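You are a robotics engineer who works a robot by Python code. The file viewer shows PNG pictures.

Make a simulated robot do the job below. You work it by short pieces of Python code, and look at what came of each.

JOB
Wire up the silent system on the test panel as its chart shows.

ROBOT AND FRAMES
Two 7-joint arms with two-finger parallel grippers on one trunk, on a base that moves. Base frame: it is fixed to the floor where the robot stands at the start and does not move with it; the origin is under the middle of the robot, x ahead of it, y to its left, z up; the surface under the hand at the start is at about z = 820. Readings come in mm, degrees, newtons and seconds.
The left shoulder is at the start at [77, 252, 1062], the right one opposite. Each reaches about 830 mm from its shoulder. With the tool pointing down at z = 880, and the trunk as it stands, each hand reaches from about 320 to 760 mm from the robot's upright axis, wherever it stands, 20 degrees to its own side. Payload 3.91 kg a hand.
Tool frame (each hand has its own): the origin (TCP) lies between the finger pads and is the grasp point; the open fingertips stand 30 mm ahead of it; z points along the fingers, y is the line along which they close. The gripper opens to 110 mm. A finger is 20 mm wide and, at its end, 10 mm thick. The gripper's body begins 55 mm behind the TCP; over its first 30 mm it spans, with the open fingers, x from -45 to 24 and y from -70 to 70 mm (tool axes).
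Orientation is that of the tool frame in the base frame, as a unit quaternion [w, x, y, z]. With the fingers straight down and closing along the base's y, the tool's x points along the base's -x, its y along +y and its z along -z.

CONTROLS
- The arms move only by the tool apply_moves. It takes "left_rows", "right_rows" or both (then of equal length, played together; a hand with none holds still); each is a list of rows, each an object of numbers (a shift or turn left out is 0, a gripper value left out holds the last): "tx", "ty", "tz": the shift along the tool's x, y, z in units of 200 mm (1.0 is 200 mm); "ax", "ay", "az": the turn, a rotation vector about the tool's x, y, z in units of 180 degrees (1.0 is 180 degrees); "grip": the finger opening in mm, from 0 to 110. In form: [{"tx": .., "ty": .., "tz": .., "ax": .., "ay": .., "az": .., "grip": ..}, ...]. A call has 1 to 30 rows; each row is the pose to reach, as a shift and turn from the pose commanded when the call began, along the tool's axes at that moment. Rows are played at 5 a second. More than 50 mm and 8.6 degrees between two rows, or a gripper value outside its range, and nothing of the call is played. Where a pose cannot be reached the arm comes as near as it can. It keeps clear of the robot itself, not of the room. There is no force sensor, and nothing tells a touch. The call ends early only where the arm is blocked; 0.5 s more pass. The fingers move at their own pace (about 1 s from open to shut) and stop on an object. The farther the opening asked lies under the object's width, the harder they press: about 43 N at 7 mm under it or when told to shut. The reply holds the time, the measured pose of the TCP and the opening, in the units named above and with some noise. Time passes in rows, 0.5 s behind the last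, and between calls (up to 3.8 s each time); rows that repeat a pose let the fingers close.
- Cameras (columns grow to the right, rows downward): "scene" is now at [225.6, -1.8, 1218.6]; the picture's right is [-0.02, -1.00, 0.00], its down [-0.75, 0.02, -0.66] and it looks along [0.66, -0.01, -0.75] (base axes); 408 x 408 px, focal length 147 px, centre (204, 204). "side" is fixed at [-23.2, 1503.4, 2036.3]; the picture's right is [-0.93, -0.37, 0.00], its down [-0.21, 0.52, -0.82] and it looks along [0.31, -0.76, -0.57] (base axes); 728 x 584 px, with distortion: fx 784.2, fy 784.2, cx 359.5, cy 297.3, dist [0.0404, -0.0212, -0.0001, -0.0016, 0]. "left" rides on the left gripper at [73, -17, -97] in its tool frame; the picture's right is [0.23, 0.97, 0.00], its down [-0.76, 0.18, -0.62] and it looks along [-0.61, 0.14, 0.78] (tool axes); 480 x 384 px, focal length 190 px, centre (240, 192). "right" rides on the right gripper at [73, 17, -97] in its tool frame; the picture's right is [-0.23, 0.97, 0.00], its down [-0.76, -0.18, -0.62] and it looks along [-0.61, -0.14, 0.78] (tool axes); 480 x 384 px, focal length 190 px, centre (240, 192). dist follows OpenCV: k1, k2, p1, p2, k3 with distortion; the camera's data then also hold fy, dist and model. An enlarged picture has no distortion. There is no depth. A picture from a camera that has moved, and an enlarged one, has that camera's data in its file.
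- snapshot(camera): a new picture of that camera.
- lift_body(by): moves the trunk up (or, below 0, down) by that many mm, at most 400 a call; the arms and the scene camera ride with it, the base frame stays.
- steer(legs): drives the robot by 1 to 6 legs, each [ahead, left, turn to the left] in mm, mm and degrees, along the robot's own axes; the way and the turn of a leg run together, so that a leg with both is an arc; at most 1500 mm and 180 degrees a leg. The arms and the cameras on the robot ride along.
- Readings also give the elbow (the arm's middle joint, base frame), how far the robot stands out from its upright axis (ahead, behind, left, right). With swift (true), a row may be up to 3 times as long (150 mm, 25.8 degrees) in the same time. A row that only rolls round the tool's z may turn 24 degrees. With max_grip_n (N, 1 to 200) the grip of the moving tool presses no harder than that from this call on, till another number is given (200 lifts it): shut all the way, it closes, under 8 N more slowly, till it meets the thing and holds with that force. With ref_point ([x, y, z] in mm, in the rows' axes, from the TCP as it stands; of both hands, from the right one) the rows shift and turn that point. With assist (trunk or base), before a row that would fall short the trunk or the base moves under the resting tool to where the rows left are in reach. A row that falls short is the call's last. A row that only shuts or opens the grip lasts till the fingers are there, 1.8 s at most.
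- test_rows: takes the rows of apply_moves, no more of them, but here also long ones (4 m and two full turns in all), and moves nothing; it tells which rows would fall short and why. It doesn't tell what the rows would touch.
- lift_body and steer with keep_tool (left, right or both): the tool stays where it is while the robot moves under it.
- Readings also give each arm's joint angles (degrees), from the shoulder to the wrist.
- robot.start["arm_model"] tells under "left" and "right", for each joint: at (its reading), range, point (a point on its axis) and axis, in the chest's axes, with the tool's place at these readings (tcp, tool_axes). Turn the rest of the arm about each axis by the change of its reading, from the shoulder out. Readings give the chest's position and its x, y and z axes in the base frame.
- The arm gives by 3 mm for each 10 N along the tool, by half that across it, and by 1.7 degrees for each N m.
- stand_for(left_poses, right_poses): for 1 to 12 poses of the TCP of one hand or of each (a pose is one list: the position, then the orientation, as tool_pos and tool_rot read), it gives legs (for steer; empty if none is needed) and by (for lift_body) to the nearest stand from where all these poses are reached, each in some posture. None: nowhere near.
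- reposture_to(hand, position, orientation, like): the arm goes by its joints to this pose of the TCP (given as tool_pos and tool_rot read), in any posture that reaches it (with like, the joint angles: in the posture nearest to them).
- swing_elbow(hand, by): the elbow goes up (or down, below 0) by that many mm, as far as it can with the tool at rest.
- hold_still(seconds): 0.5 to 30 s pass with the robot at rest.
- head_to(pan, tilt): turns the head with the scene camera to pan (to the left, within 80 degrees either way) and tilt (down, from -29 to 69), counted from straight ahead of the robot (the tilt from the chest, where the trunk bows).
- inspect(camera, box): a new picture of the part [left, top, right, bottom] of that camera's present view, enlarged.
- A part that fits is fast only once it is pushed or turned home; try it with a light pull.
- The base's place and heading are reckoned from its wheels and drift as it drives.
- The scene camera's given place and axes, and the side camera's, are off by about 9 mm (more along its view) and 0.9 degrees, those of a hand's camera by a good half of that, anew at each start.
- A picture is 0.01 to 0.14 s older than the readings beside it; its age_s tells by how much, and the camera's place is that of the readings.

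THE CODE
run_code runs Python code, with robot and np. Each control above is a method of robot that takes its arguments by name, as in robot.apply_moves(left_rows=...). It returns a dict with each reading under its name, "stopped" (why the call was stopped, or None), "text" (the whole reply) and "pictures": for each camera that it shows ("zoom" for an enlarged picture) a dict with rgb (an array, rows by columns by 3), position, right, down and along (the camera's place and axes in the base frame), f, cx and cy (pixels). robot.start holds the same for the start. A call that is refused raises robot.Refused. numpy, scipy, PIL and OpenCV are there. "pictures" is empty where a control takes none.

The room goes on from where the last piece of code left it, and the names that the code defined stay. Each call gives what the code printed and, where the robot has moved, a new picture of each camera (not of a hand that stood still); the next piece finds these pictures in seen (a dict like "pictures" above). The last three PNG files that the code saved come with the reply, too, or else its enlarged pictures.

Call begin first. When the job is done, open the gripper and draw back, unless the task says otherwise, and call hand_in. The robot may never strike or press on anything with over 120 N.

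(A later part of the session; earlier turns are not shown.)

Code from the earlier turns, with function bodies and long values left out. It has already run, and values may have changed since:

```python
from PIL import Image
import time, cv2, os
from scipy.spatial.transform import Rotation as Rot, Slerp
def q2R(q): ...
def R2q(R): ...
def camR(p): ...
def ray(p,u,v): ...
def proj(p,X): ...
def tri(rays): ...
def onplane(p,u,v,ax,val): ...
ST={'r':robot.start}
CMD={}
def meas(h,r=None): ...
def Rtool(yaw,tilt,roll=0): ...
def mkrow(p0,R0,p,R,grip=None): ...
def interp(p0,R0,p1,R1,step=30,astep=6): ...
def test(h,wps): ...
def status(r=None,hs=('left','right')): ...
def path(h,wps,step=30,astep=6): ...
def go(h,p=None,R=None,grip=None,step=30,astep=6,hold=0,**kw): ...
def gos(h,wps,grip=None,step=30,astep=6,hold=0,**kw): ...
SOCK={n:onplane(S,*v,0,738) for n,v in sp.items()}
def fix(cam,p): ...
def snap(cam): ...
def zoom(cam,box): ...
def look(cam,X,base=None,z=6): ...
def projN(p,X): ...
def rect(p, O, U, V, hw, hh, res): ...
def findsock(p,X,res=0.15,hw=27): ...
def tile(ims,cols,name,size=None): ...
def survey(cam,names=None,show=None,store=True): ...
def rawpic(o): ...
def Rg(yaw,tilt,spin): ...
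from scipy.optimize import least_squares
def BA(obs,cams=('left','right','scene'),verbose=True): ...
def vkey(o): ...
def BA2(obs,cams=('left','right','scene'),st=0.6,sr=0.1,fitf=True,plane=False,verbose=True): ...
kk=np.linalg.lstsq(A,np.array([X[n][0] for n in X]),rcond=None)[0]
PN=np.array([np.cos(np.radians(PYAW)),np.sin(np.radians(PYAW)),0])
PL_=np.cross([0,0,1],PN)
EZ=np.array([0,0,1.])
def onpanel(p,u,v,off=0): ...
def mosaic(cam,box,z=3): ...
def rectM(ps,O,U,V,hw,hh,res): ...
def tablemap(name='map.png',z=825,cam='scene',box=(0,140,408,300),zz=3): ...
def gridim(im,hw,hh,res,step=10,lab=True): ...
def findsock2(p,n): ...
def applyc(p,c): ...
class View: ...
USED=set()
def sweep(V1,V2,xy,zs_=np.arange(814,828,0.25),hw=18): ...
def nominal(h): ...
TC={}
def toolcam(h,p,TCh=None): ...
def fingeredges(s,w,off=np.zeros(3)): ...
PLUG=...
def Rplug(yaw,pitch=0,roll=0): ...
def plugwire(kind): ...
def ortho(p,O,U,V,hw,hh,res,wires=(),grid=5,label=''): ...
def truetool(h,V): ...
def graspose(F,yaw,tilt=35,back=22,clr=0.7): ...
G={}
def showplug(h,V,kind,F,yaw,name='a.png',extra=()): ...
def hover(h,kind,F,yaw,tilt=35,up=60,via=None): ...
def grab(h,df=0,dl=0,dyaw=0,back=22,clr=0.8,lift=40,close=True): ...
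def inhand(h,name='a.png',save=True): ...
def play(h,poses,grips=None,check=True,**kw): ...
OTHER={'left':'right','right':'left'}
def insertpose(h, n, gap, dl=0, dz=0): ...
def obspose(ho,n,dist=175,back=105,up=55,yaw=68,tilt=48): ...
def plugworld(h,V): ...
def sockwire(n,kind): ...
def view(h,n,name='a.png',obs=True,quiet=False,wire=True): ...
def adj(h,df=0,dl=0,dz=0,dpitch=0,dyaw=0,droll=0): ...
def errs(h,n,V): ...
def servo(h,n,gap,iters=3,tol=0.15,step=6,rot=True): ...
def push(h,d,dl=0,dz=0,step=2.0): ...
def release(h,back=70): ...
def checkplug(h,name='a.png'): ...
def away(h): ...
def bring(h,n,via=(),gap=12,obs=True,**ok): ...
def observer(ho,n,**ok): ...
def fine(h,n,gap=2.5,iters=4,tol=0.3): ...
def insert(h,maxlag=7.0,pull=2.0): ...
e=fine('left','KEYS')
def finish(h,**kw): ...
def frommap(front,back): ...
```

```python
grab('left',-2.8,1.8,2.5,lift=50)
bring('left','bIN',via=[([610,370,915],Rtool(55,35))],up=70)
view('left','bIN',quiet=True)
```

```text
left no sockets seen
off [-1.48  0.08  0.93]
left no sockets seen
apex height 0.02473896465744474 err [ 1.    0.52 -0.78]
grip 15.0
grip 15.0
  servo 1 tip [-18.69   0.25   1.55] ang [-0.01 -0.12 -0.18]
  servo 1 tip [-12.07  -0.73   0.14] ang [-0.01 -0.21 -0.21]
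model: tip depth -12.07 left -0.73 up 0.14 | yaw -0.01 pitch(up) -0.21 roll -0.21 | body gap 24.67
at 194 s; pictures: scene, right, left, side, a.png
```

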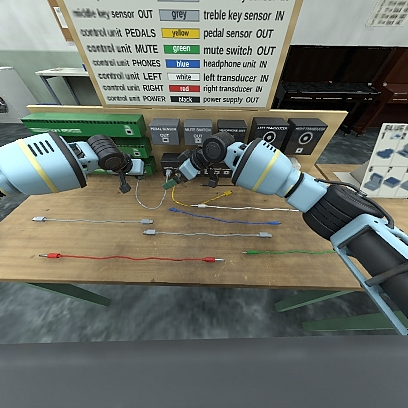

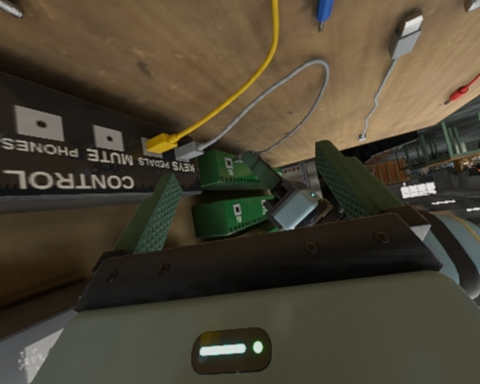

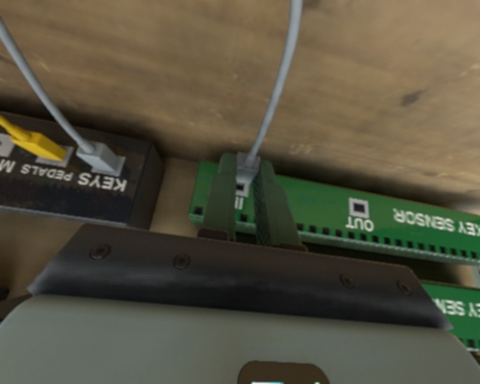

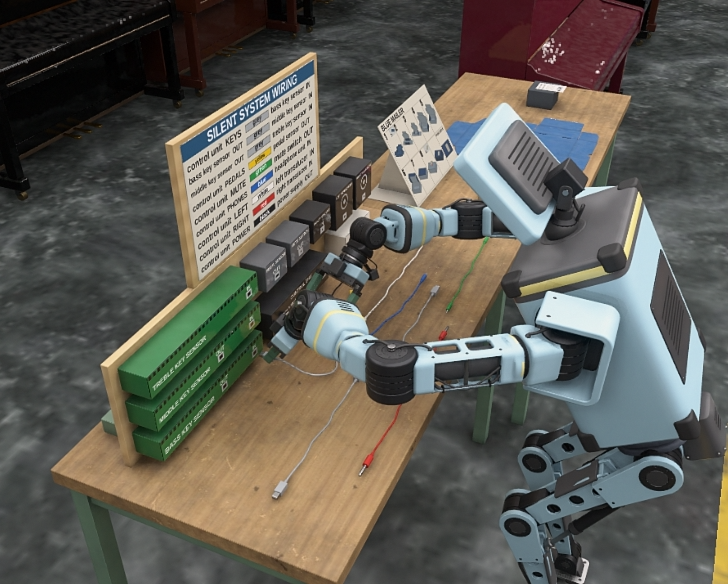

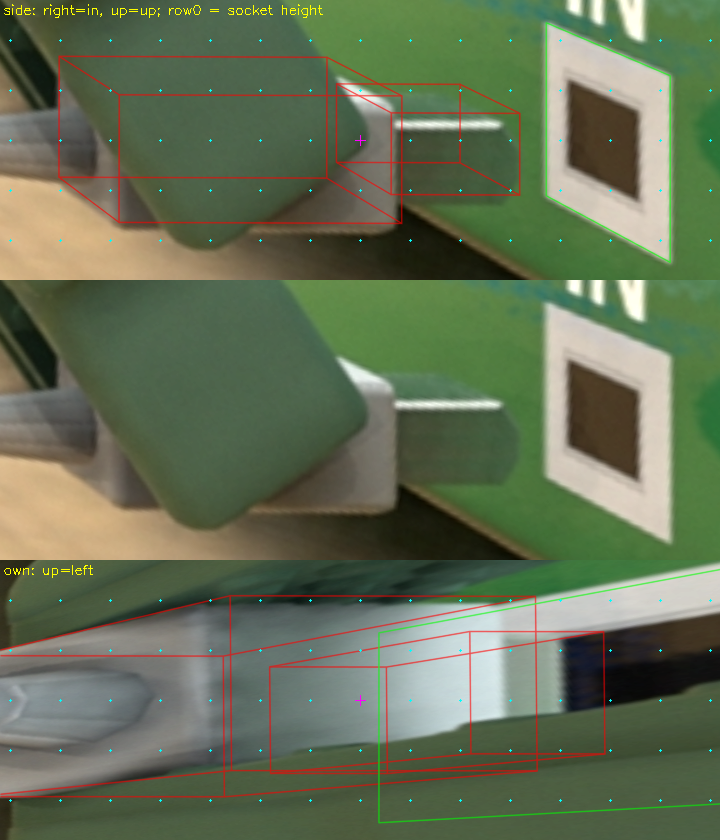

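```python
adj('left',-0.3,0,-1.0,-0.5)
e=fine('left','bIN',tol=0.35)
view('left','bIN',quiet=True,name='b.png')
if np.abs(e[1:]).max()<0.7: print(insert('left'))
view('left','bIN',quiet=True)
```

```text
fine 1 tip [-12.37  -0.74  -0.96] ang [-0.01 -0.71 -0.21]
  fine 1 tip [-3.48  0.32 -0.39] ang [-0.2  -0.73 -0.23]
  fine 1 tip [-2.03  0.25 -0.41] ang [-0.03 -0.79 -0.2 ]
  fine 1 tip [-2.89 -0.22  0.95] ang [-0.06 -0.66 -0.19]
  fine 1 tip [-2.35  0.33 -0.61] ang [-0.07 -0.64 -0.16]
model: tip depth -2.35 left 0.33 up -0.61 | yaw -0.07 pitch(up) -0.64 roll -0.16 | body gap 14.95
  push +4.4: 1 tip [ 1.84  0.35 -0.38] ang [-0.01 -0.81 -0.18] body gap 10.76 grip 15.0
  push +4.0: 1 tip [ 6.04  0.86 -0.67] ang [-0.07 -0.81 -0.09] body gap 6.56 grip 15.0
  push +4.0: 1 tip [ 6.78 -0.13 -0.26] ang [-0.03 -0.98 -0.16] body gap 5.82 grip 15.0
  push +3.8: 1 tip [11.35  1.18 -0.77] ang [ 0.04 -1.09 -0.18] body gap 1.25 grip 15.0
  push +2.0: 1 tip [12.26  0.34 -0.65] ang [-0.04 -1.21 -0.09] body gap 0.34 grip 15.0
  push +2.0: 1 tip [11.67 -0.34 -0.37] ang [-0.09 -1.29 -0.08] body gap 0.93 grip 15.0
  push +0.9: 1 tip [11.78 -0.3  -0.41] ang [-0.04 -1.28 -0.06] body gap 0.82 grip 15.0
lag 6.9 body gap 0.82
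  push -8.9: 1 tip [12.02 -0.01 -0.34] ang [-0.06 -0.48 -0.13] body gap 0.58 grip 15.0
moved under pull 0.24
  push +2.7: 1 tip [12.08 -0.13 -0.39] ang [-0.01 -0.65 -0.14] body gap 0.52 grip 15.0
True
model: tip depth 12.08 left -0.13 up -0.38 | yaw -0.01 pitch(up) -0.65 roll -0.14 | body gap 0.52
at 205 s; pictures: scene, left, side, b.png, a.png
```

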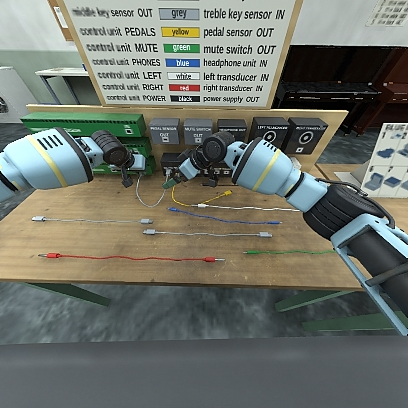

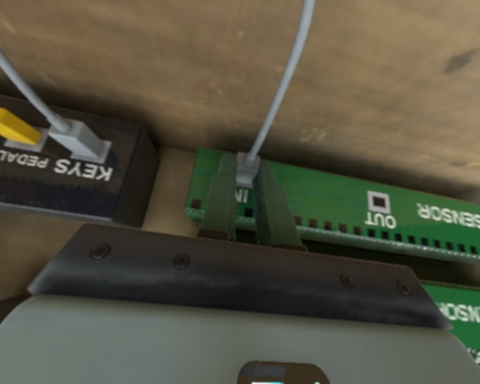

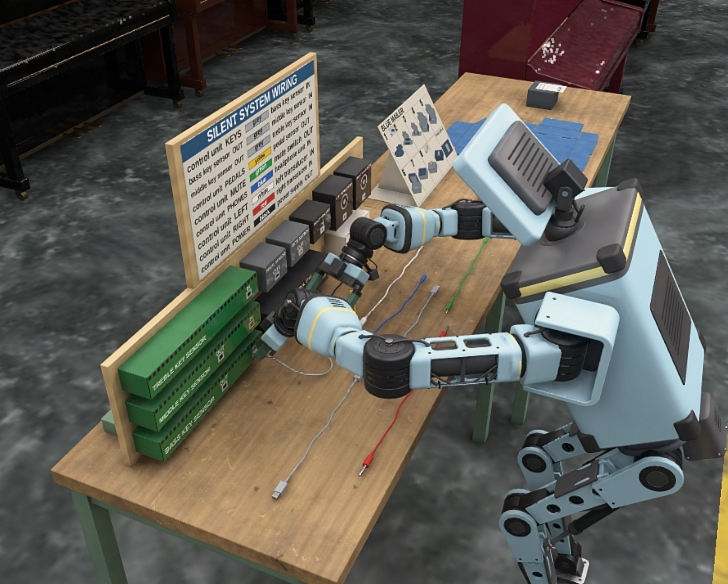

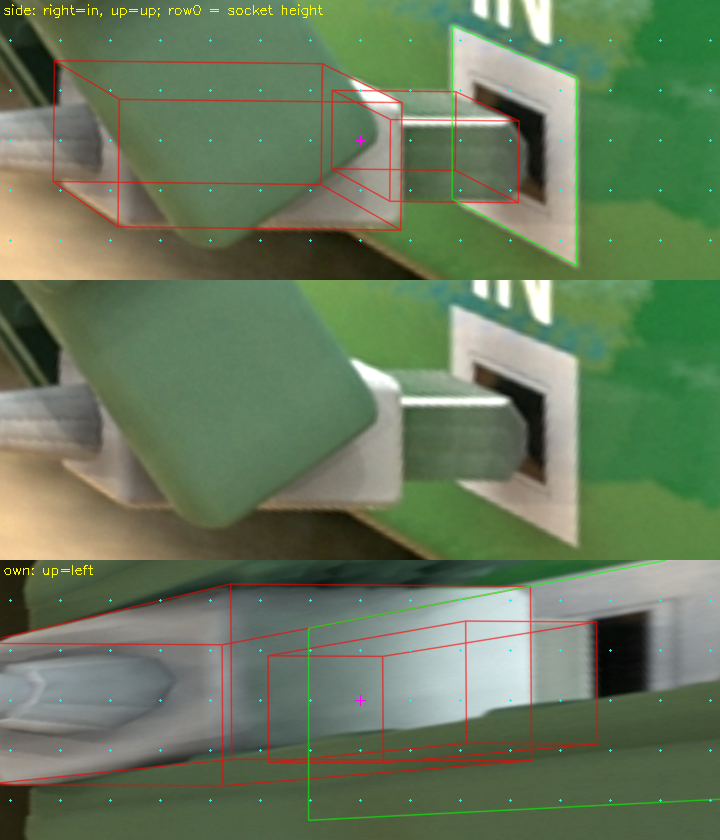

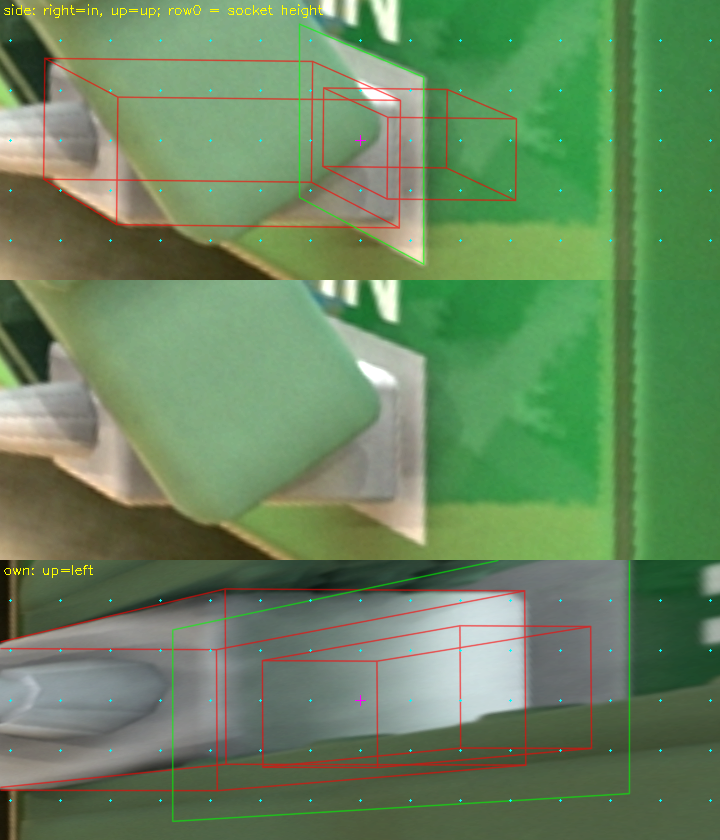

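```python
release('left');checkplug('left');away('right');away('left')
VS=View('scene',maxn=12)
ps=[applyc(p,VS.c) for p in mosaic('scene',(10,100,340,185),5)]
PO=lambda y,z:np.array([kk[0]+kk[1]*y,y,z],float)
def panelmap(ps,name='b.png'):
    im=rectM(ps,PO(100,960),-PL_,-EZ,580,140,0.9).copy()
    for y in range(-450,700,50):
        u=int((680-y)/0.9);cv2.putText(im,str(y),(u-12,10),0,0.35,(255,255,0),1)
        for z in range(850,1100,50): cv2.circle(im,(u,int((1100-z)/0.9)),1,(255,0,255),-1)
    Image.fromarray(im).save(name)
panelmap(ps)
```

```text
scene loc ['mute', 'head', 'pedal', 'tIN', 'ltr', 'LEFT', 'PHONES', 'RIGHT', 'MUTE', 'POWER', 'mIN', 'rtr'] dR [-0.01  0.   -0.  ] dt [ 0.06 -0.07 -0.04] max res 0.13
at 215 s; pictures: scene, right, left, side, a.png, b.png
```

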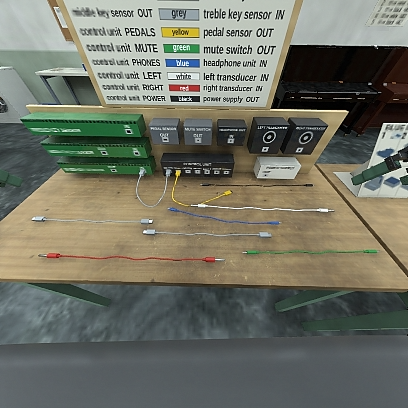

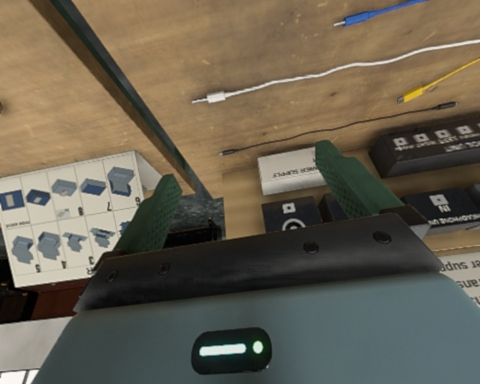

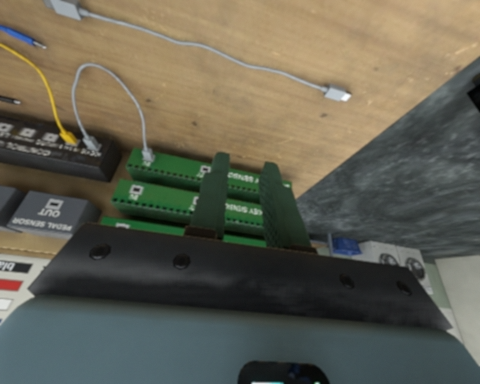

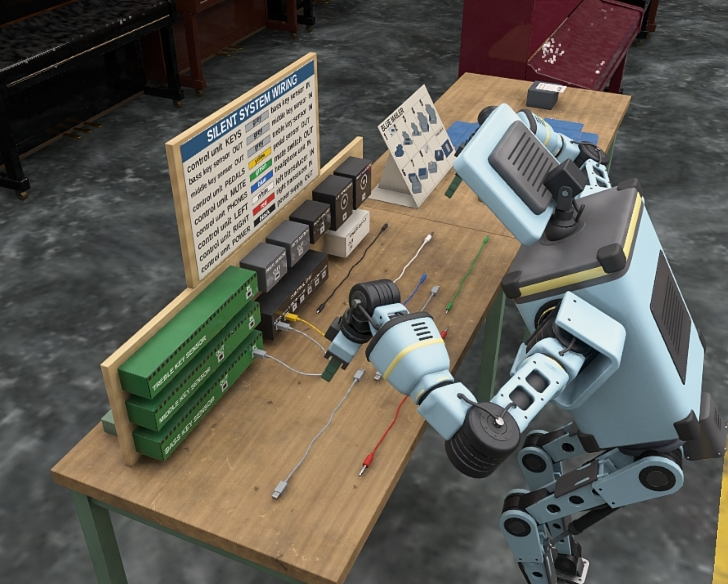

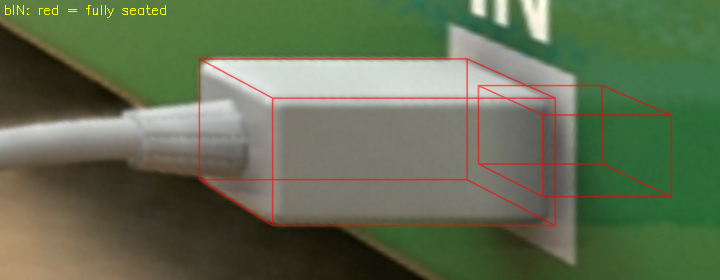

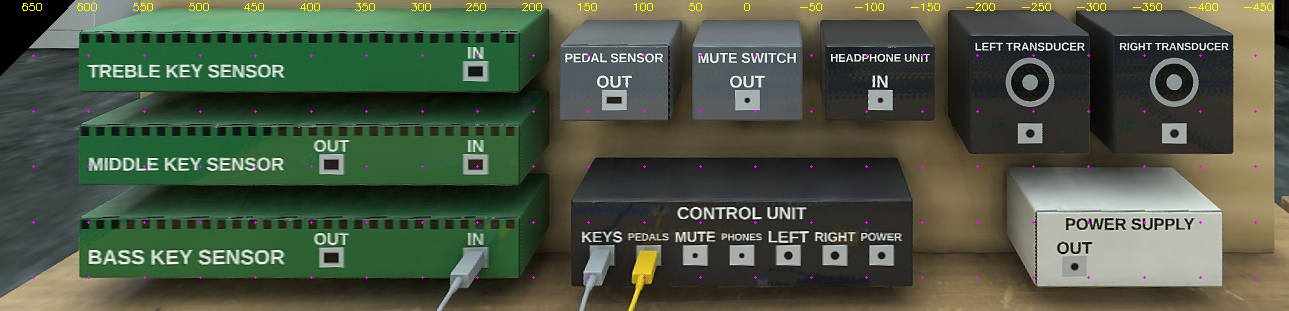

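```python
LMDEF={}
for n,S in SOCK.items():
    if n not in('ltr','rtr'): LMDEF['t_'+n]=(S[1],S[2]+16.8,11 if n in('bIN','mIN','tIN','head') else 17,7.2)
for n in('bIN','mIN','tIN'):
    for y in(440,480,525): LMDEF[f's{y}_{n}']=(y,SOCK[n][2],18,9)
for y in(55,12,-30): LMDEF[f'cu{y}']=(y,908,18,8)
for n in('pedal','mute','head'):
    for d in(-24,24): LMDEF[f'{n}{d}']=(SOCK[n][1]+d,1048,18,7.5)
for n in('ltr','rtr'):
    LMDEF['ring_'+n]=(SOCK[n][1],1026,15,15)
    for d in(-25,25): LMDEF[f'{n}{d}']=(SOCK[n][1]+d,1058,18,7)
for y in(-297,-337,-377): LMDEF[f'ps{y}']=(y,898,18,8)
LM={};LRES=0.2
def freeview(h,b,X,w,margin=3):
    # is X clear of the hand's own fingers and body in this hand camera?
    t,R=TC[h];c=camR(b).T@(X-b['position'])
    if c[2]<40: return False
    u,v=240+189.5*c[0]/c[2],192+189.5*c[1]/c[2]
    if not(4<u<476 and 4<v): return False
    d=R@c
    for s_ in np.linspace(0.02,1,120):
        q=t+d/np.linalg.norm(d)*s_*200
        if abs(q[0])<11+margin and -60<q[2]<31+margin and w/2-margin<abs(q[1])<w/2+(11 if q[2]>2 else 17)+margin: return False
        if -45<q[0]<25+margin and abs(q[1])<66+margin and -110<q[2]<-54+margin: return False
    return v<300
def lmcorners(k):
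    y,z,hw,hh=LMDEF[k];return [PO(y+a*hw,z+b*hh) for a in(-1,0,1) for b in(-1,1)]
def prep(im):
    g=im.min(2).astype(np.float32);return cv2.GaussianBlur(g,(0,0),1.5)
def record(h):
    V=View(h,maxn=9);w=ST['r'][h+'_grip_width']
    if len(V.used)<3: return
    for k,(y,z,hw,hh) in LMDEF.items():
        X=PO(y,z);d=X-V.b['position'];dist=np.linalg.norm(d);q=dist/(d@PN/dist)
        if k in LM and LM[k][0]<q: continue
        if not all(freeview(h,V.b,c,w) for c in lmcorners(k)): continue
        zz=V.look(X,60);LM[k]=(q,rect(zz,X,-PL_,-EZ,hw,hh,LRES))
for h,ps_ in (('left',[(560,470,990,45),(560,400,1080,45),(560,300,1000,45),(560,250,1130,45),(560,120,1110,45),(560,100,1000,45)]),('right',[(560,-340,1000,45),(560,-300,1110,45),(560,-200,1120,45),(560,-60,1110,45),(560,-40,1000,45)])):
    for x,y,z,t in ps_:
        go(h,[x,y,z],Rtool(0,t),grip=110,hold=2);record(h)
    away(h)
print([k for k in LMDEF if k not in LM])
ims=[]
for k in LM:
    im=np.zeros((100,180,3),np.uint8);a=LM[k][1][:100,:180];im[:a.shape[0],:a.shape[1]]=a;cv2.putText(im,k,(2,97),0,0.4,(255,255,0),1);ims.append(im)
tile(ims,8,'a.png',(135,75))
```

```text
left loc ['mOUT', 'bOUT', 'mIN'] dR [-0.06 -0.03  0.01] dt [ 0.58  0.09 -0.07] max res 0.07
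left loc ['mOUT', 'mIN', 'bOUT', 'pedal', 'MUTE'] dR [ 0.04 -0.06 -0.04] dt [-0.03 -0.05 -0.49] max res 0.04
left loc ['tIN', 'mIN', 'mOUT', 'bOUT', 'MUTE', 'mute', 'PHONES', 'LEFT'] dR [-0.04 -0.04  0.04] dt [ 0.21 -0.54 -0.13] max res 0.06
left loc ['tIN', 'pedal', 'mIN', 'mute', 'mOUT', 'MUTE', 'bOUT', 'PHONES', 'LEFT'] dR [-0.01 -0.03 -0.02] dt [-0.79 -0.02 -0.01] max res 0.05
left loc ['pedal', 'mute', 'tIN', 'head', 'mIN', 'MUTE', 'PHONES', 'LEFT', 'RIGHT'] dR [ 0.01 -0.03 -0.04] dt [-1.68  0.63  0.09] max res 0.07
left loc ['pedal', 'mute', 'MUTE', 'PHONES', 'LEFT', 'head', 'tIN', 'RIGHT', 'POWER'] dR [-0.03 -0.06 -0.05] dt [-0.65  0.11 -0.49] max res 0.08
right loc ['rtr', 'ltr', 'psu', 'head', 'POWER', 'RIGHT', 'LEFT'] dR [ 0.03 -0.09  0.11] dt [ 0.21  0.23 -0.53] max res 0.63
right loc ['ltr', 'rtr', 'head', 'psu', 'POWER', 'mute', 'RIGHT', 'LEFT', 'PHONES'] dR [ 0.06 -0.08  0.01] dt [-0.15  0.39 -0.59] max res 0.52
right loc ['head', 'ltr', 'rtr', 'mute', 'POWER', 'psu', 'RIGHT', 'LEFT', 'PHONES'] dR [-0.02  0.    0.01] dt [-0.23  0.58 -1.07] max res 0.48
right loc ['head', 'mute', 'pedal', 'ltr', 'RIGHT', 'LEFT', 'POWER', 'PHONES', 'MUTE'] dR [-0.07  0.04  0.01] dt [ 0.02  0.06 -0.65] max res 0.04
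right loc ['mute', 'head', 'LEFT', 'RIGHT', 'PHONES', 'POWER', 'MUTE', 'tIN', 'mIN'] dR [ 0.01 -0.1  -0.  ] dt [0.87 0.12 0.77] max res 0.07
[]
at 238 s; pictures: scene, left, side, a.png
```

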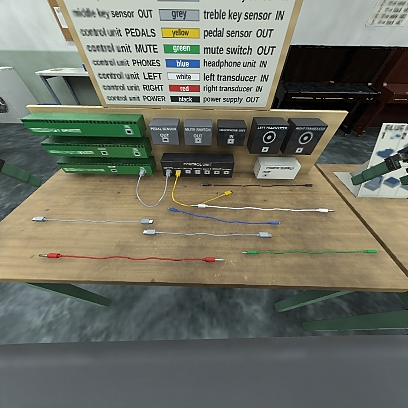

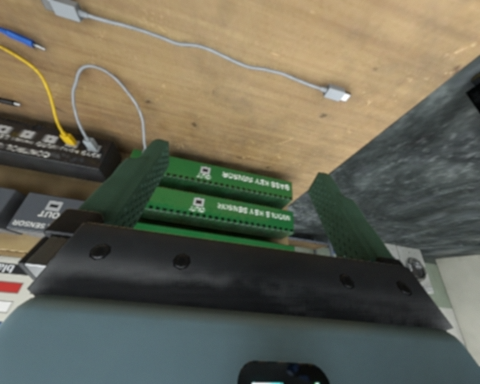

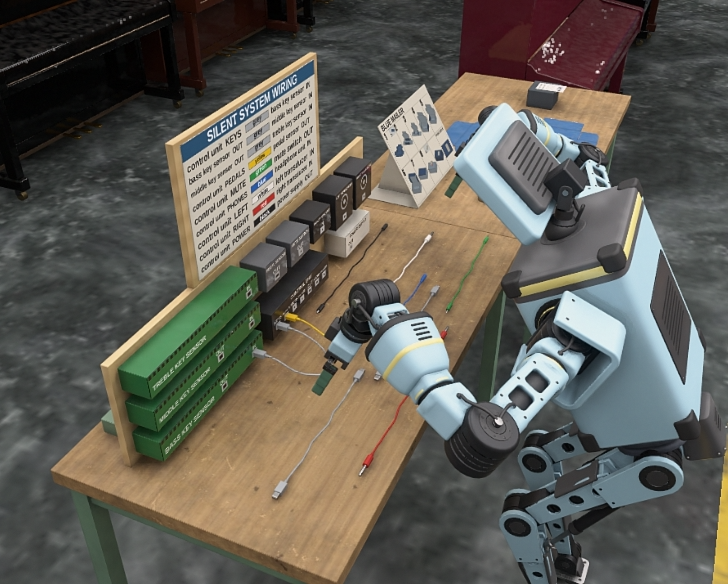

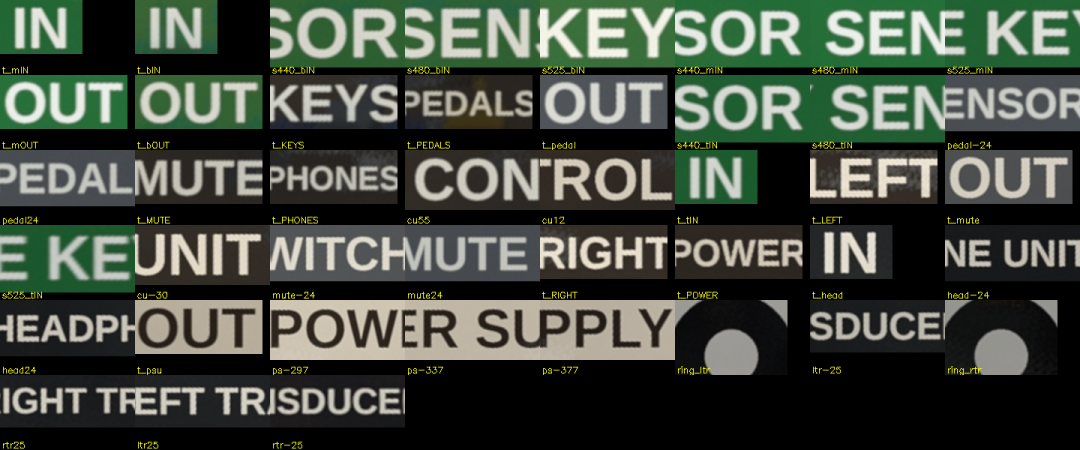

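```python
def findlm(p,k,s=4.0):
    y,z,hw,hh=LMDEF[k];X=PO(y,z);T=prep(LM[k][1]);I=prep(rect(p,X,-PL_,-EZ,hw+s,hh+s,LRES))
    M=cv2.matchTemplate(I,T,cv2.TM_CCOEFF_NORMED);_,mx,_,(u,v)=cv2.minMaxLoc(M)
    if mx<0.88 or u in(0,M.shape[1]-1) or v in(0,M.shape[0]-1): return None
    du=0.5*(M[v,u-1]-M[v,u+1])/(M[v,u-1]-2*M[v,u]+M[v,u+1]);dv=0.5*(M[v-1,u]-M[v+1,u])/(M[v-1,u]-2*M[v,u]+M[v+1,u])
    return X-PL_*((u+du)*LRES-s)-EZ*((v+dv)*LRES-s)
def localize(s,names=None,maxn=7,quiet=False):
    maxn=max(maxn,7);b=s.b0;H,W=b['rgb'].shape[:2];obs=[];hand=s.cam!='scene';w=ST['r'][s.cam+'_grip_width'] if hand else 0
    c=[(n,SOCK[n]) for n in SOCK if n not in USED and n not in SKIP]+[(k,PO(*LMDEF[k][:2])) for k in LM]
    c.sort(key=lambda a:np.linalg.norm(a[1]-b['position']));tries=0
    for n,X in c:
        uv,zz=projN(b,X);d=X-b['position'];dist=np.linalg.norm(d)
        if zz<45 or not(10<uv[0]<W-10 and 10<uv[1]<H-10) or d@PN/dist<0.25: continue
        if any(np.linalg.norm(X-o[0])<33 for o in obs): continue
        if hand and not all(freeview(s.cam,b,q,w,0.5) for q in (lmcorners(n) if n in LM else [X+PL_*a*11+EZ*e*9 for a in(-1,1) for e in(-1,1)])): continue
        z=look(s.cam,X,b,z=float(np.clip(H/(b['f']*50/zz),2,6)));tries+=1
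        Y=findlm(z,n) if n in LM else findsock2(z,n)
        if Y is not None: obs.append((X,ray(z,*proj(z,Y))[1],n))
        if len(obs)>=maxn or tries>=maxn+8: break
    s.used=[o[2] for o in obs]
    if not obs:
        if not quiet: print(s.cam,'no landmarks seen')
        return
    def res(x,prior=True):
        R=Rot.from_rotvec(x[:3]*1e-3).as_matrix();o=b['position']+x[3:]
        e=np.concatenate([np.cross(X-o,R@d) for X,d,_ in obs])
        return np.concatenate([e/0.12,x[:3]*1e-3/np.radians(0.1),x[3:]/0.8]) if prior else e
    r=least_squares(res,np.zeros(6),loss='soft_l1',f_scale=2)
    s.c=(Rot.from_rotvec(r.x[:3]*1e-3).as_matrix(),r.x[3:]);s.b=applyc(b,s.c);s.res=np.abs(res(r.x,False)).max()
    if not quiet: print(s.cam,'loc',s.used,'dR',np.degrees(r.x[:3]*1e-3),'dt',r.x[3:],'max res',s.res.round(2))
View.localize=localize;SKIP={'psu'}
t0=time.time();V=View('right',maxn=12);print(time.time()-t0)
Y=findsock2(V.look(SOCK['psu'],50),'psu');print(Y-SOCK['psu']);SOCK['psu']=Y;SKIP=set()
hover('left','grey',(517,185),-92)
```

```text
right loc ['rtr', 'ps-377', 'ps-337', 't_POWER', 't_RIGHT', 'cu-30', 'LEFT', 'PHONES'] dR [ 0.06 -0.06  0.02] dt [ 0.18 -0.32 -0.21] max res 0.16
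6.053756237030029
Traceback (most recent call last):
  File "code40", line 34, in <module>
    Y=findsock2(V.look(SOCK['psu'],50),'psu');print(Y-SOCK['psu']);SOCK['psu']=Y;SKIP=set()
                                                    ~^~~~~~~~~~~~
TypeError: unsupported operand type(s) for -: 'NoneType' and 'float'
at 238 s; pictures: 1411_zoom.png, 1412_zoom.png, 1413_zoom.png
```

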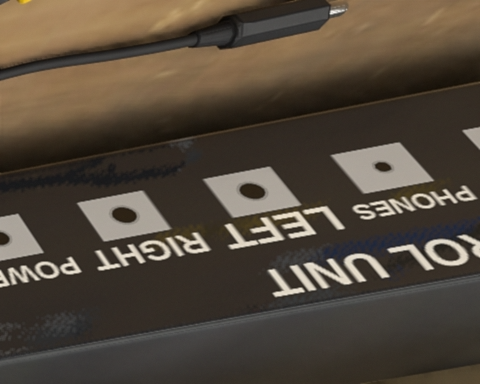

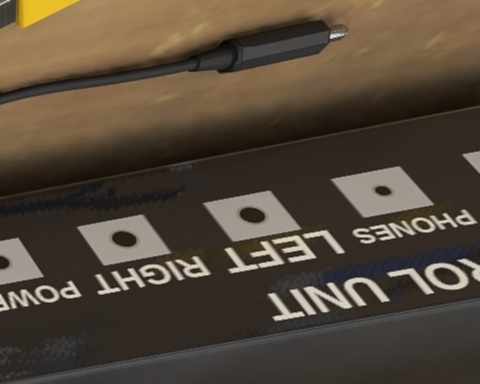

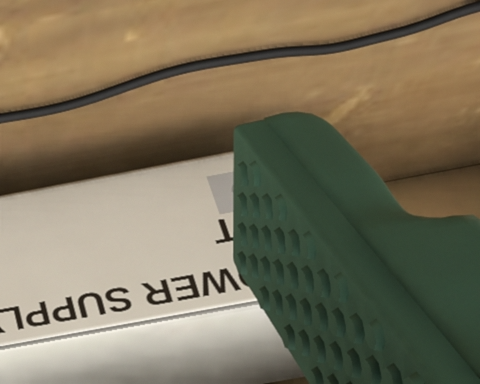

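```python
hover('left','grey',(532,588),87,via=[([520,520,980],Rtool(40,35))])
```

```text
left no landmarks seen
true-cmd [-0.36  0.22  1.13] [-0.06  0.33 -0.15]
left pos [528.2 566.7 910.6] err [-2.7  -0.31 -0.81] rot err [-0.07  0.26  0.02] grip 31.4 q [120, 67, -92, 90, 57, -99, 108] elb [231, 546, 1084]
t 241.7 base [2.5, -2.4, -0.0] chest [56.5, -0.3, 1095.0] stopped None
at 242 s; pictures: scene, left, side, a.png
```

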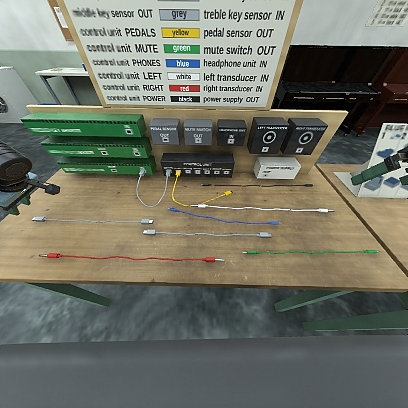

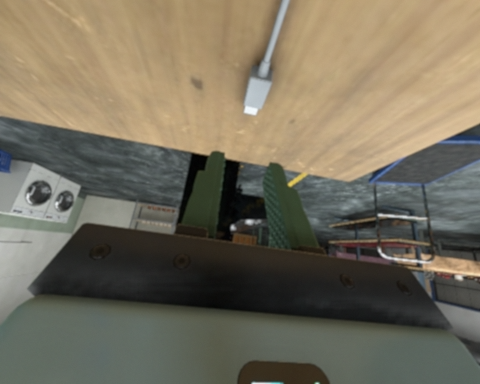

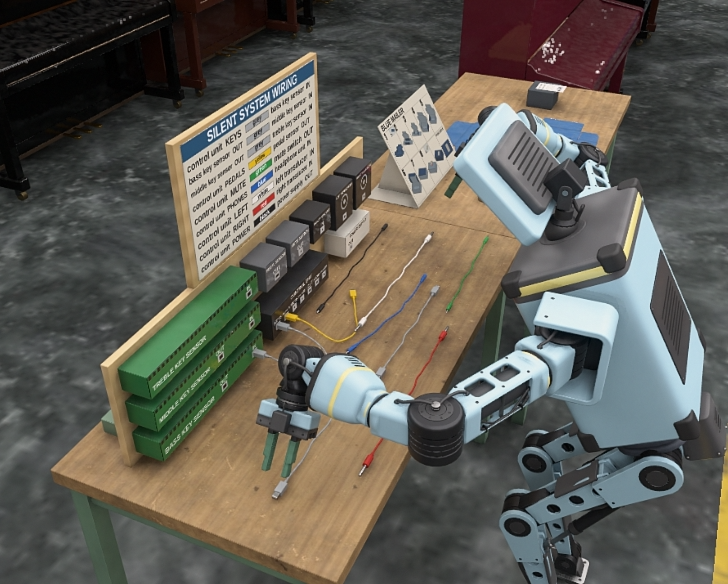

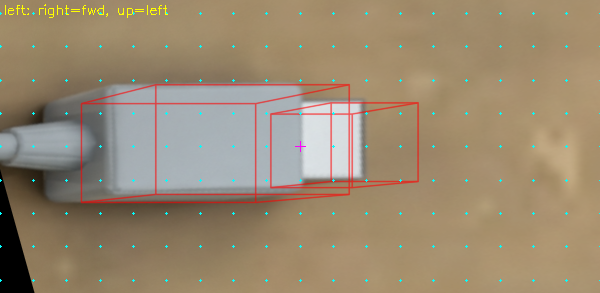

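```python
grab('left',-6.3,0.3,0,lift=50)
bring('left','bOUT',via=[([570,490,915],Rtool(50,35))],up=75,dist=190)
view('left','bOUT');status()
```

```text
left no landmarks seen
off [-0.72 -0.26  0.71]
left no landmarks seen
apex height 1.2410041770449425 err [-0.36  0.4   0.47]
grip 14.6
grip 14.6
  servo 3 tip [-19.98  -1.07   0.88] ang [ 0.1  -0.01 -0.13]
  servo 3 tip [-11.74   0.34   1.04] ang [ 0.08  0.04 -0.09]
left loc ['t_bIN', 's480_bIN', 's525_bIN'] dR [-0.04 -0.05 -0.01] dt [ 0.76 -0.35  0.96] max res 0.02
model: tip depth -11.74 left 0.34 up 1.04 | yaw 0.08 pitch(up) 0.04 roll -0.09 | body gap 24.34
right loc ['t_KEYS', 'mIN', 't_bIN', 'mOUT', 't_bOUT', 's440_mIN', 's480_mIN'] dR [ 0.05 -0.05  0.04] dt [ 1.03  2.67 -0.01] max res 0.05
left pos [705.6 384.5 893.3] err [-1.54 -0.17  0.57] rot err [-0.17 -0.04  0.25] grip 14.7 q [117, 51, -89, 76, 72, -56, 28] elb [310, 492, 1063]
right pos [648.2 196.2 944.4] err [0.41 0.37 1.06] rot err [-0.03  0.04 -0.12] grip 110.1 q [110, -11, -67, 48, 78, -54, -17] elb [393, -167, 1030]
t 258.6 base [2.5, -2.4, -0.0] chest [55.2, 0.3, 1090.2] stopped None
at 259 s; pictures: scene, right, left, side, a.png
```

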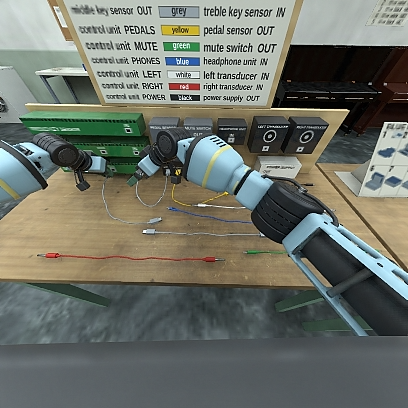

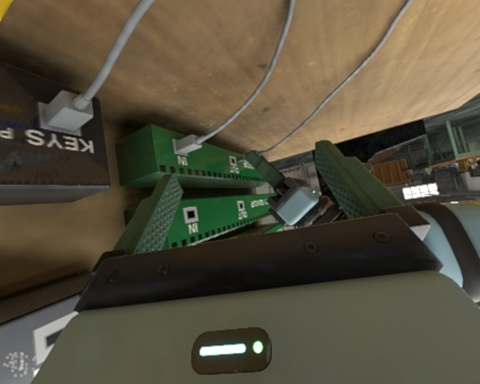

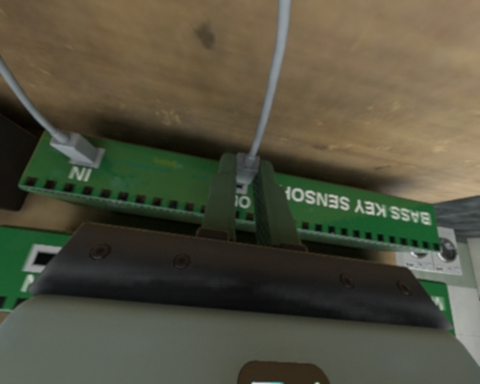

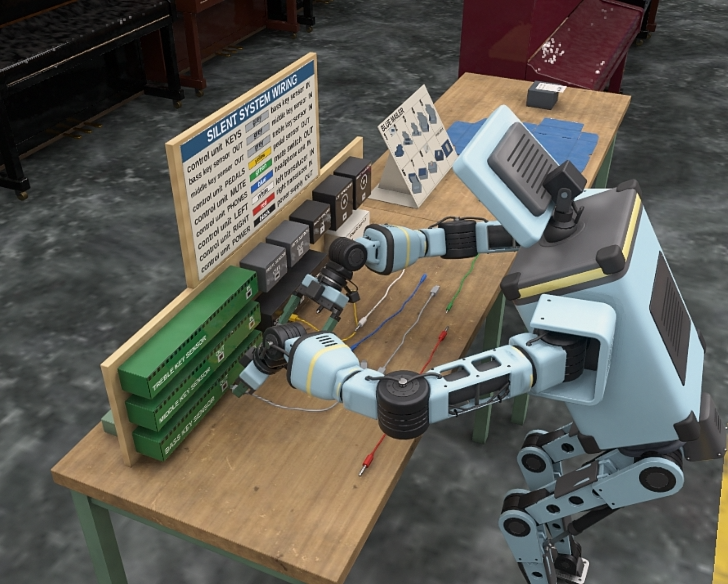

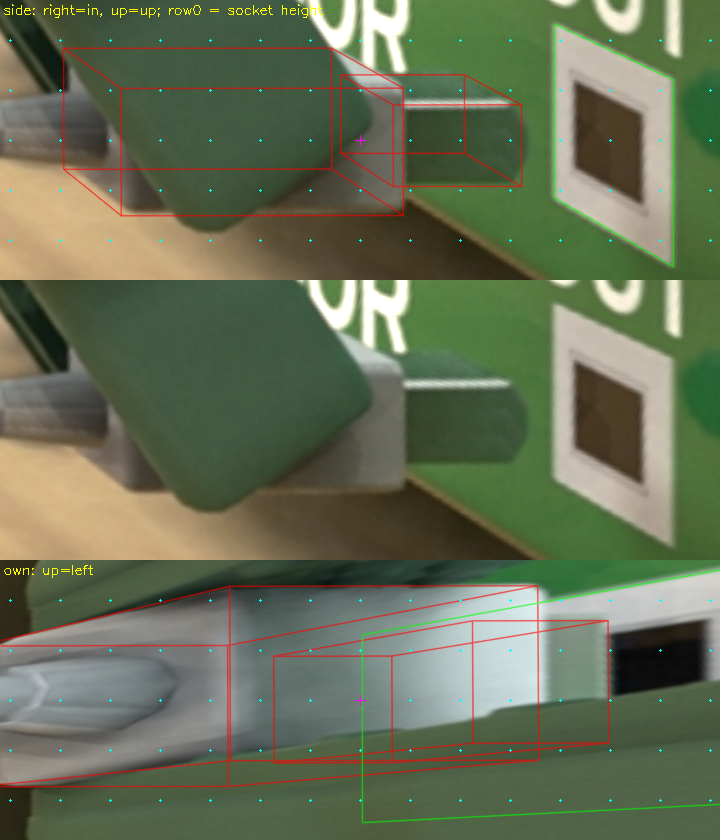

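```python
def plugin(h,n,fin=True,tol=0.35,lim=0.7,**kw):
    e=fine(h,n,tol=tol)
    if np.abs(e[1:]).max()>lim: print('not lined up');view(h,n,quiet=True);return False
    ok=insert(h,**kw);print('holds',ok)
    if ok and fin: finish(h)
    else: view(h,n,quiet=True)
    return ok
adj('left',0.4,0,0.25);plugin('left','bOUT')
```

```text
fine 3 tip [-11.34   0.34   1.29] ang [ 0.08  0.04 -0.08]
  fine 3 tip [-2.67 -0.28 -0.49] ang [ 0.04  0.02 -0.12]
  fine 3 tip [-2.79  0.    0.01] ang [ 0.08 -0.03 -0.07]
  push +4.8: 3 tip [ 1.55  0.06 -0.11] ang [ 0.04 -0.1  -0.16] body gap 11.05 grip 14.7
  push +4.0: 3 tip [ 5.32 -0.29 -0.1 ] ang [ 0.2  -0.19 -0.11] body gap 7.28 grip 14.7
  push +4.0: 3 tip [ 6.93 -0.13 -0.1 ] ang [ 0.08 -0.48 -0.1 ] body gap 5.67 grip 14.7
  push +3.9: 3 tip [10.36 -0.13 -0.14] ang [ 0.09 -0.57 -0.12] body gap 2.24 grip 14.7
  push +2.0: 3 tip [12.22 -0.16 -0.11] ang [ 0.1  -0.51 -0.1 ] body gap 0.38 grip 14.7
  push +2.0: 3 tip [12.26 -0.1  -0.14] ang [-0.01 -0.72 -0.08] body gap 0.34 grip 14.7
  push +1.3: 3 tip [12.29 -0.06 -0.18] ang [-0.14 -0.83 -0.14] body gap 0.31 grip 14.7
lag 6.98 body gap 0.31
  push -9.0: 3 tip [12.2  -0.02 -0.06] ang [-0.01  0.09 -0.11] body gap 0.40 grip 14.7
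moved under pull -0.09
  push +2.7: 3 tip [12.24 -0.06 -0.12] ang [ 0.03 -0.07 -0.1 ] body gap 0.36 grip 14.7
holds True
at 278 s; pictures: scene, right, left, side, a.png, map.png
```

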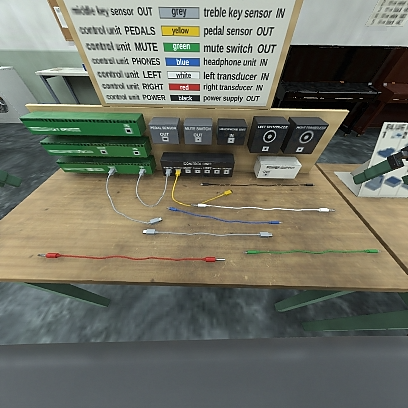

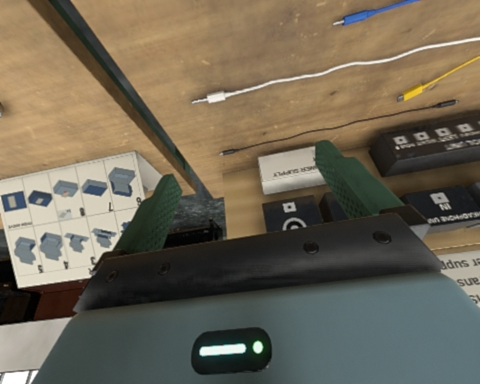

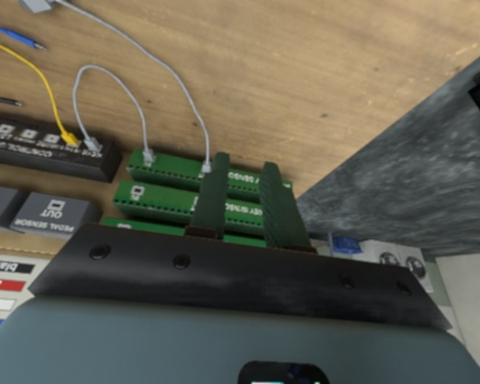

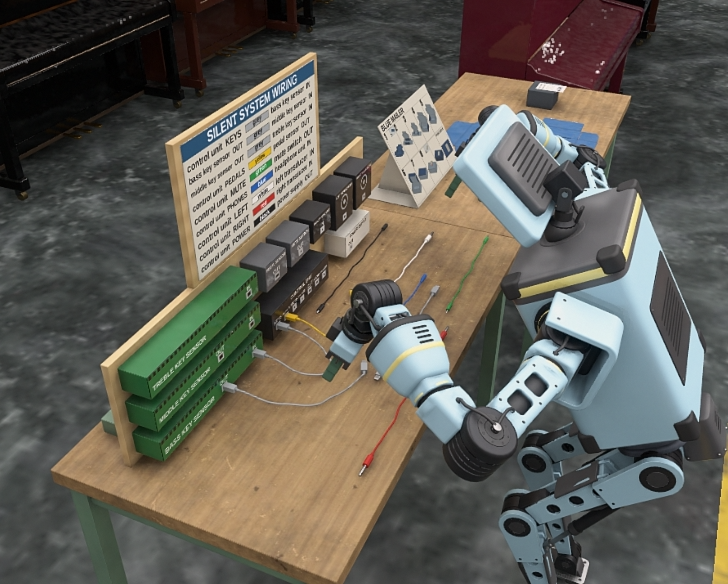

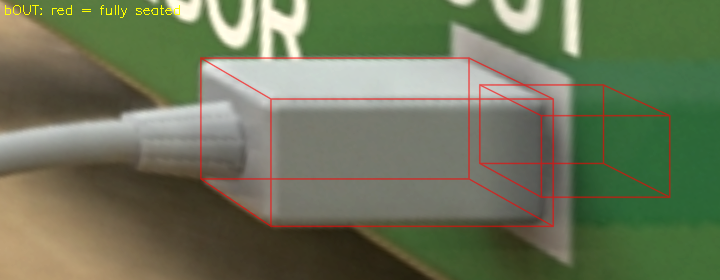

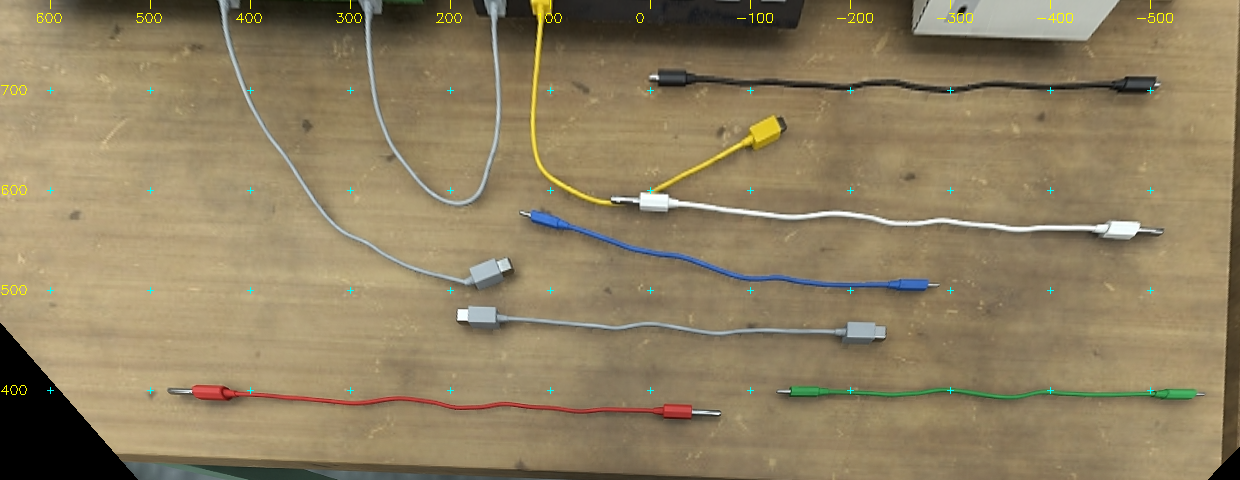

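```python
hover('left','grey',*frommap((499,269),(473,279)))
```

```text
left loc ['t_KEYS', 't_PEDALS', 'MUTE', 't_psu'] dR [-0.09  0.02 -0.08] dt [-0.49 -0.51 -0.11] max res 0.02
true-cmd [-2.42 -1.24  0.98] [-0.1   0.09  0.02]
left pos [511.5 169.7 911.1] err [-1.96 -0.91 -0.31] rot err [-0.11  0.05  0.06] grip 31.6 q [117, 57, -88, 114, 95, -56, -14] elb [280, 516, 1068]
t 281.5 base [2.5, -2.4, -0.0] chest [56.7, -1.4, 1096.0] stopped None
at 282 s; pictures: scene, left, side, a.png
```

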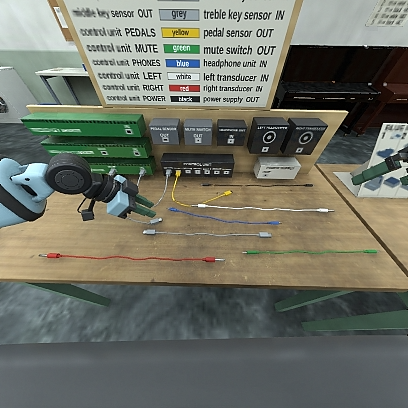

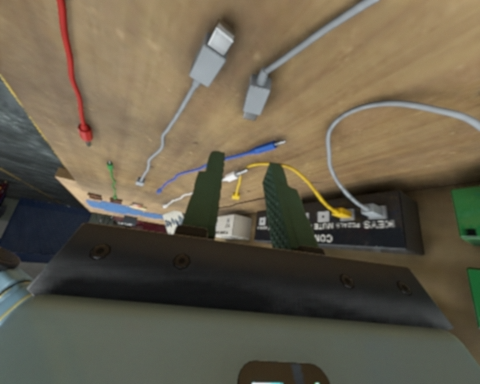

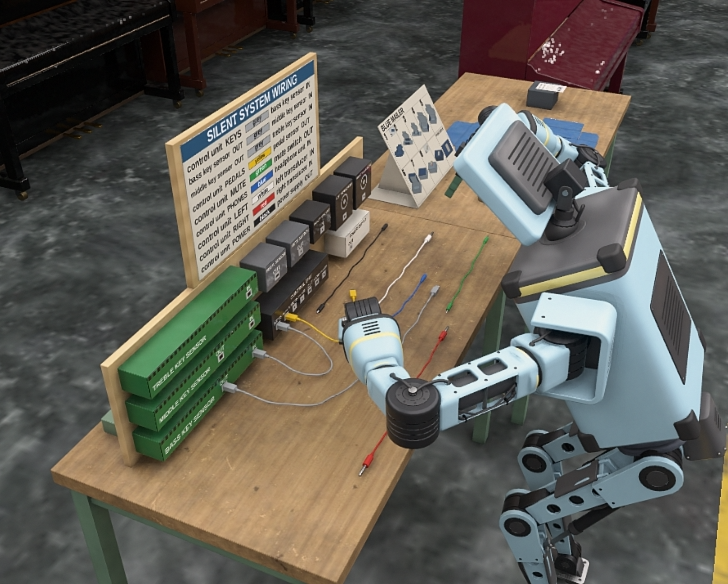

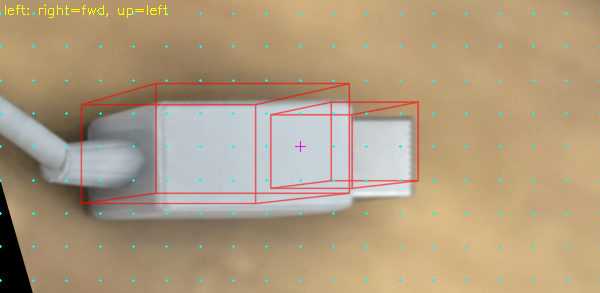

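```python
grab('left',0.7,-2.3,0.5,lift=50)
bring('left','mIN',via=[([570,215,960],Rtool(-35,35))],up=55)
view('left','mIN');status()
```

```text
left no landmarks seen
off [-2.46 -0.95  1.23]
left no landmarks seen
apex height 1.7267445259782335 err [0.59 1.61 0.93]
grip 15.0
grip 15.0
  servo 7 tip [-20.36   0.15   0.4 ] ang [-0.05 -0.03 -0.07]
  servo 7 tip [-11.82  -0.42   0.89] ang [-0.02 -0.02 -0.04]
left loc ['t_KEYS', 't_mOUT', 't_PEDALS', 't_bOUT', 't_MUTE', 's440_mIN', 's440_bIN'] dR [-0.   -0.01  0.04] dt [ 0.26  0.63 -0.19] max res 0.04
model: tip depth -11.82 left -0.42 up 0.89 | yaw -0.02 pitch(up) -0.02 roll -0.04 | body gap 24.42
right loc ['mute', 'cu55', 'PHONES', 't_pedal', 'MUTE', 't_PEDALS', 't_KEYS'] dR [ 0.06 -0.03  0.02] dt [ 0.61  2.08 -0.37] max res 0.05
left pos [697.3 254.2 977.9] err [-3.32  0.43  0.35] rot err [-0.15  0.12 -0.16] grip 15.0 q [126, 40, -88, 83, 70, -69, 44] elb [346, 443, 1105]
right pos [ 643.8   80.5 1007.2] err [ 0.65 -0.67  0.05] rot err [-0.16 -0.05 -0.07] grip 110.1 q [109, 8, -59, 71, 78, -66, -13] elb [404, -271, 1024]
t 296.8 base [2.5, -2.4, -0.0] chest [56.4, 0.1, 1090.9] stopped None
at 297 s; pictures: scene, right, left, side, a.png
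```

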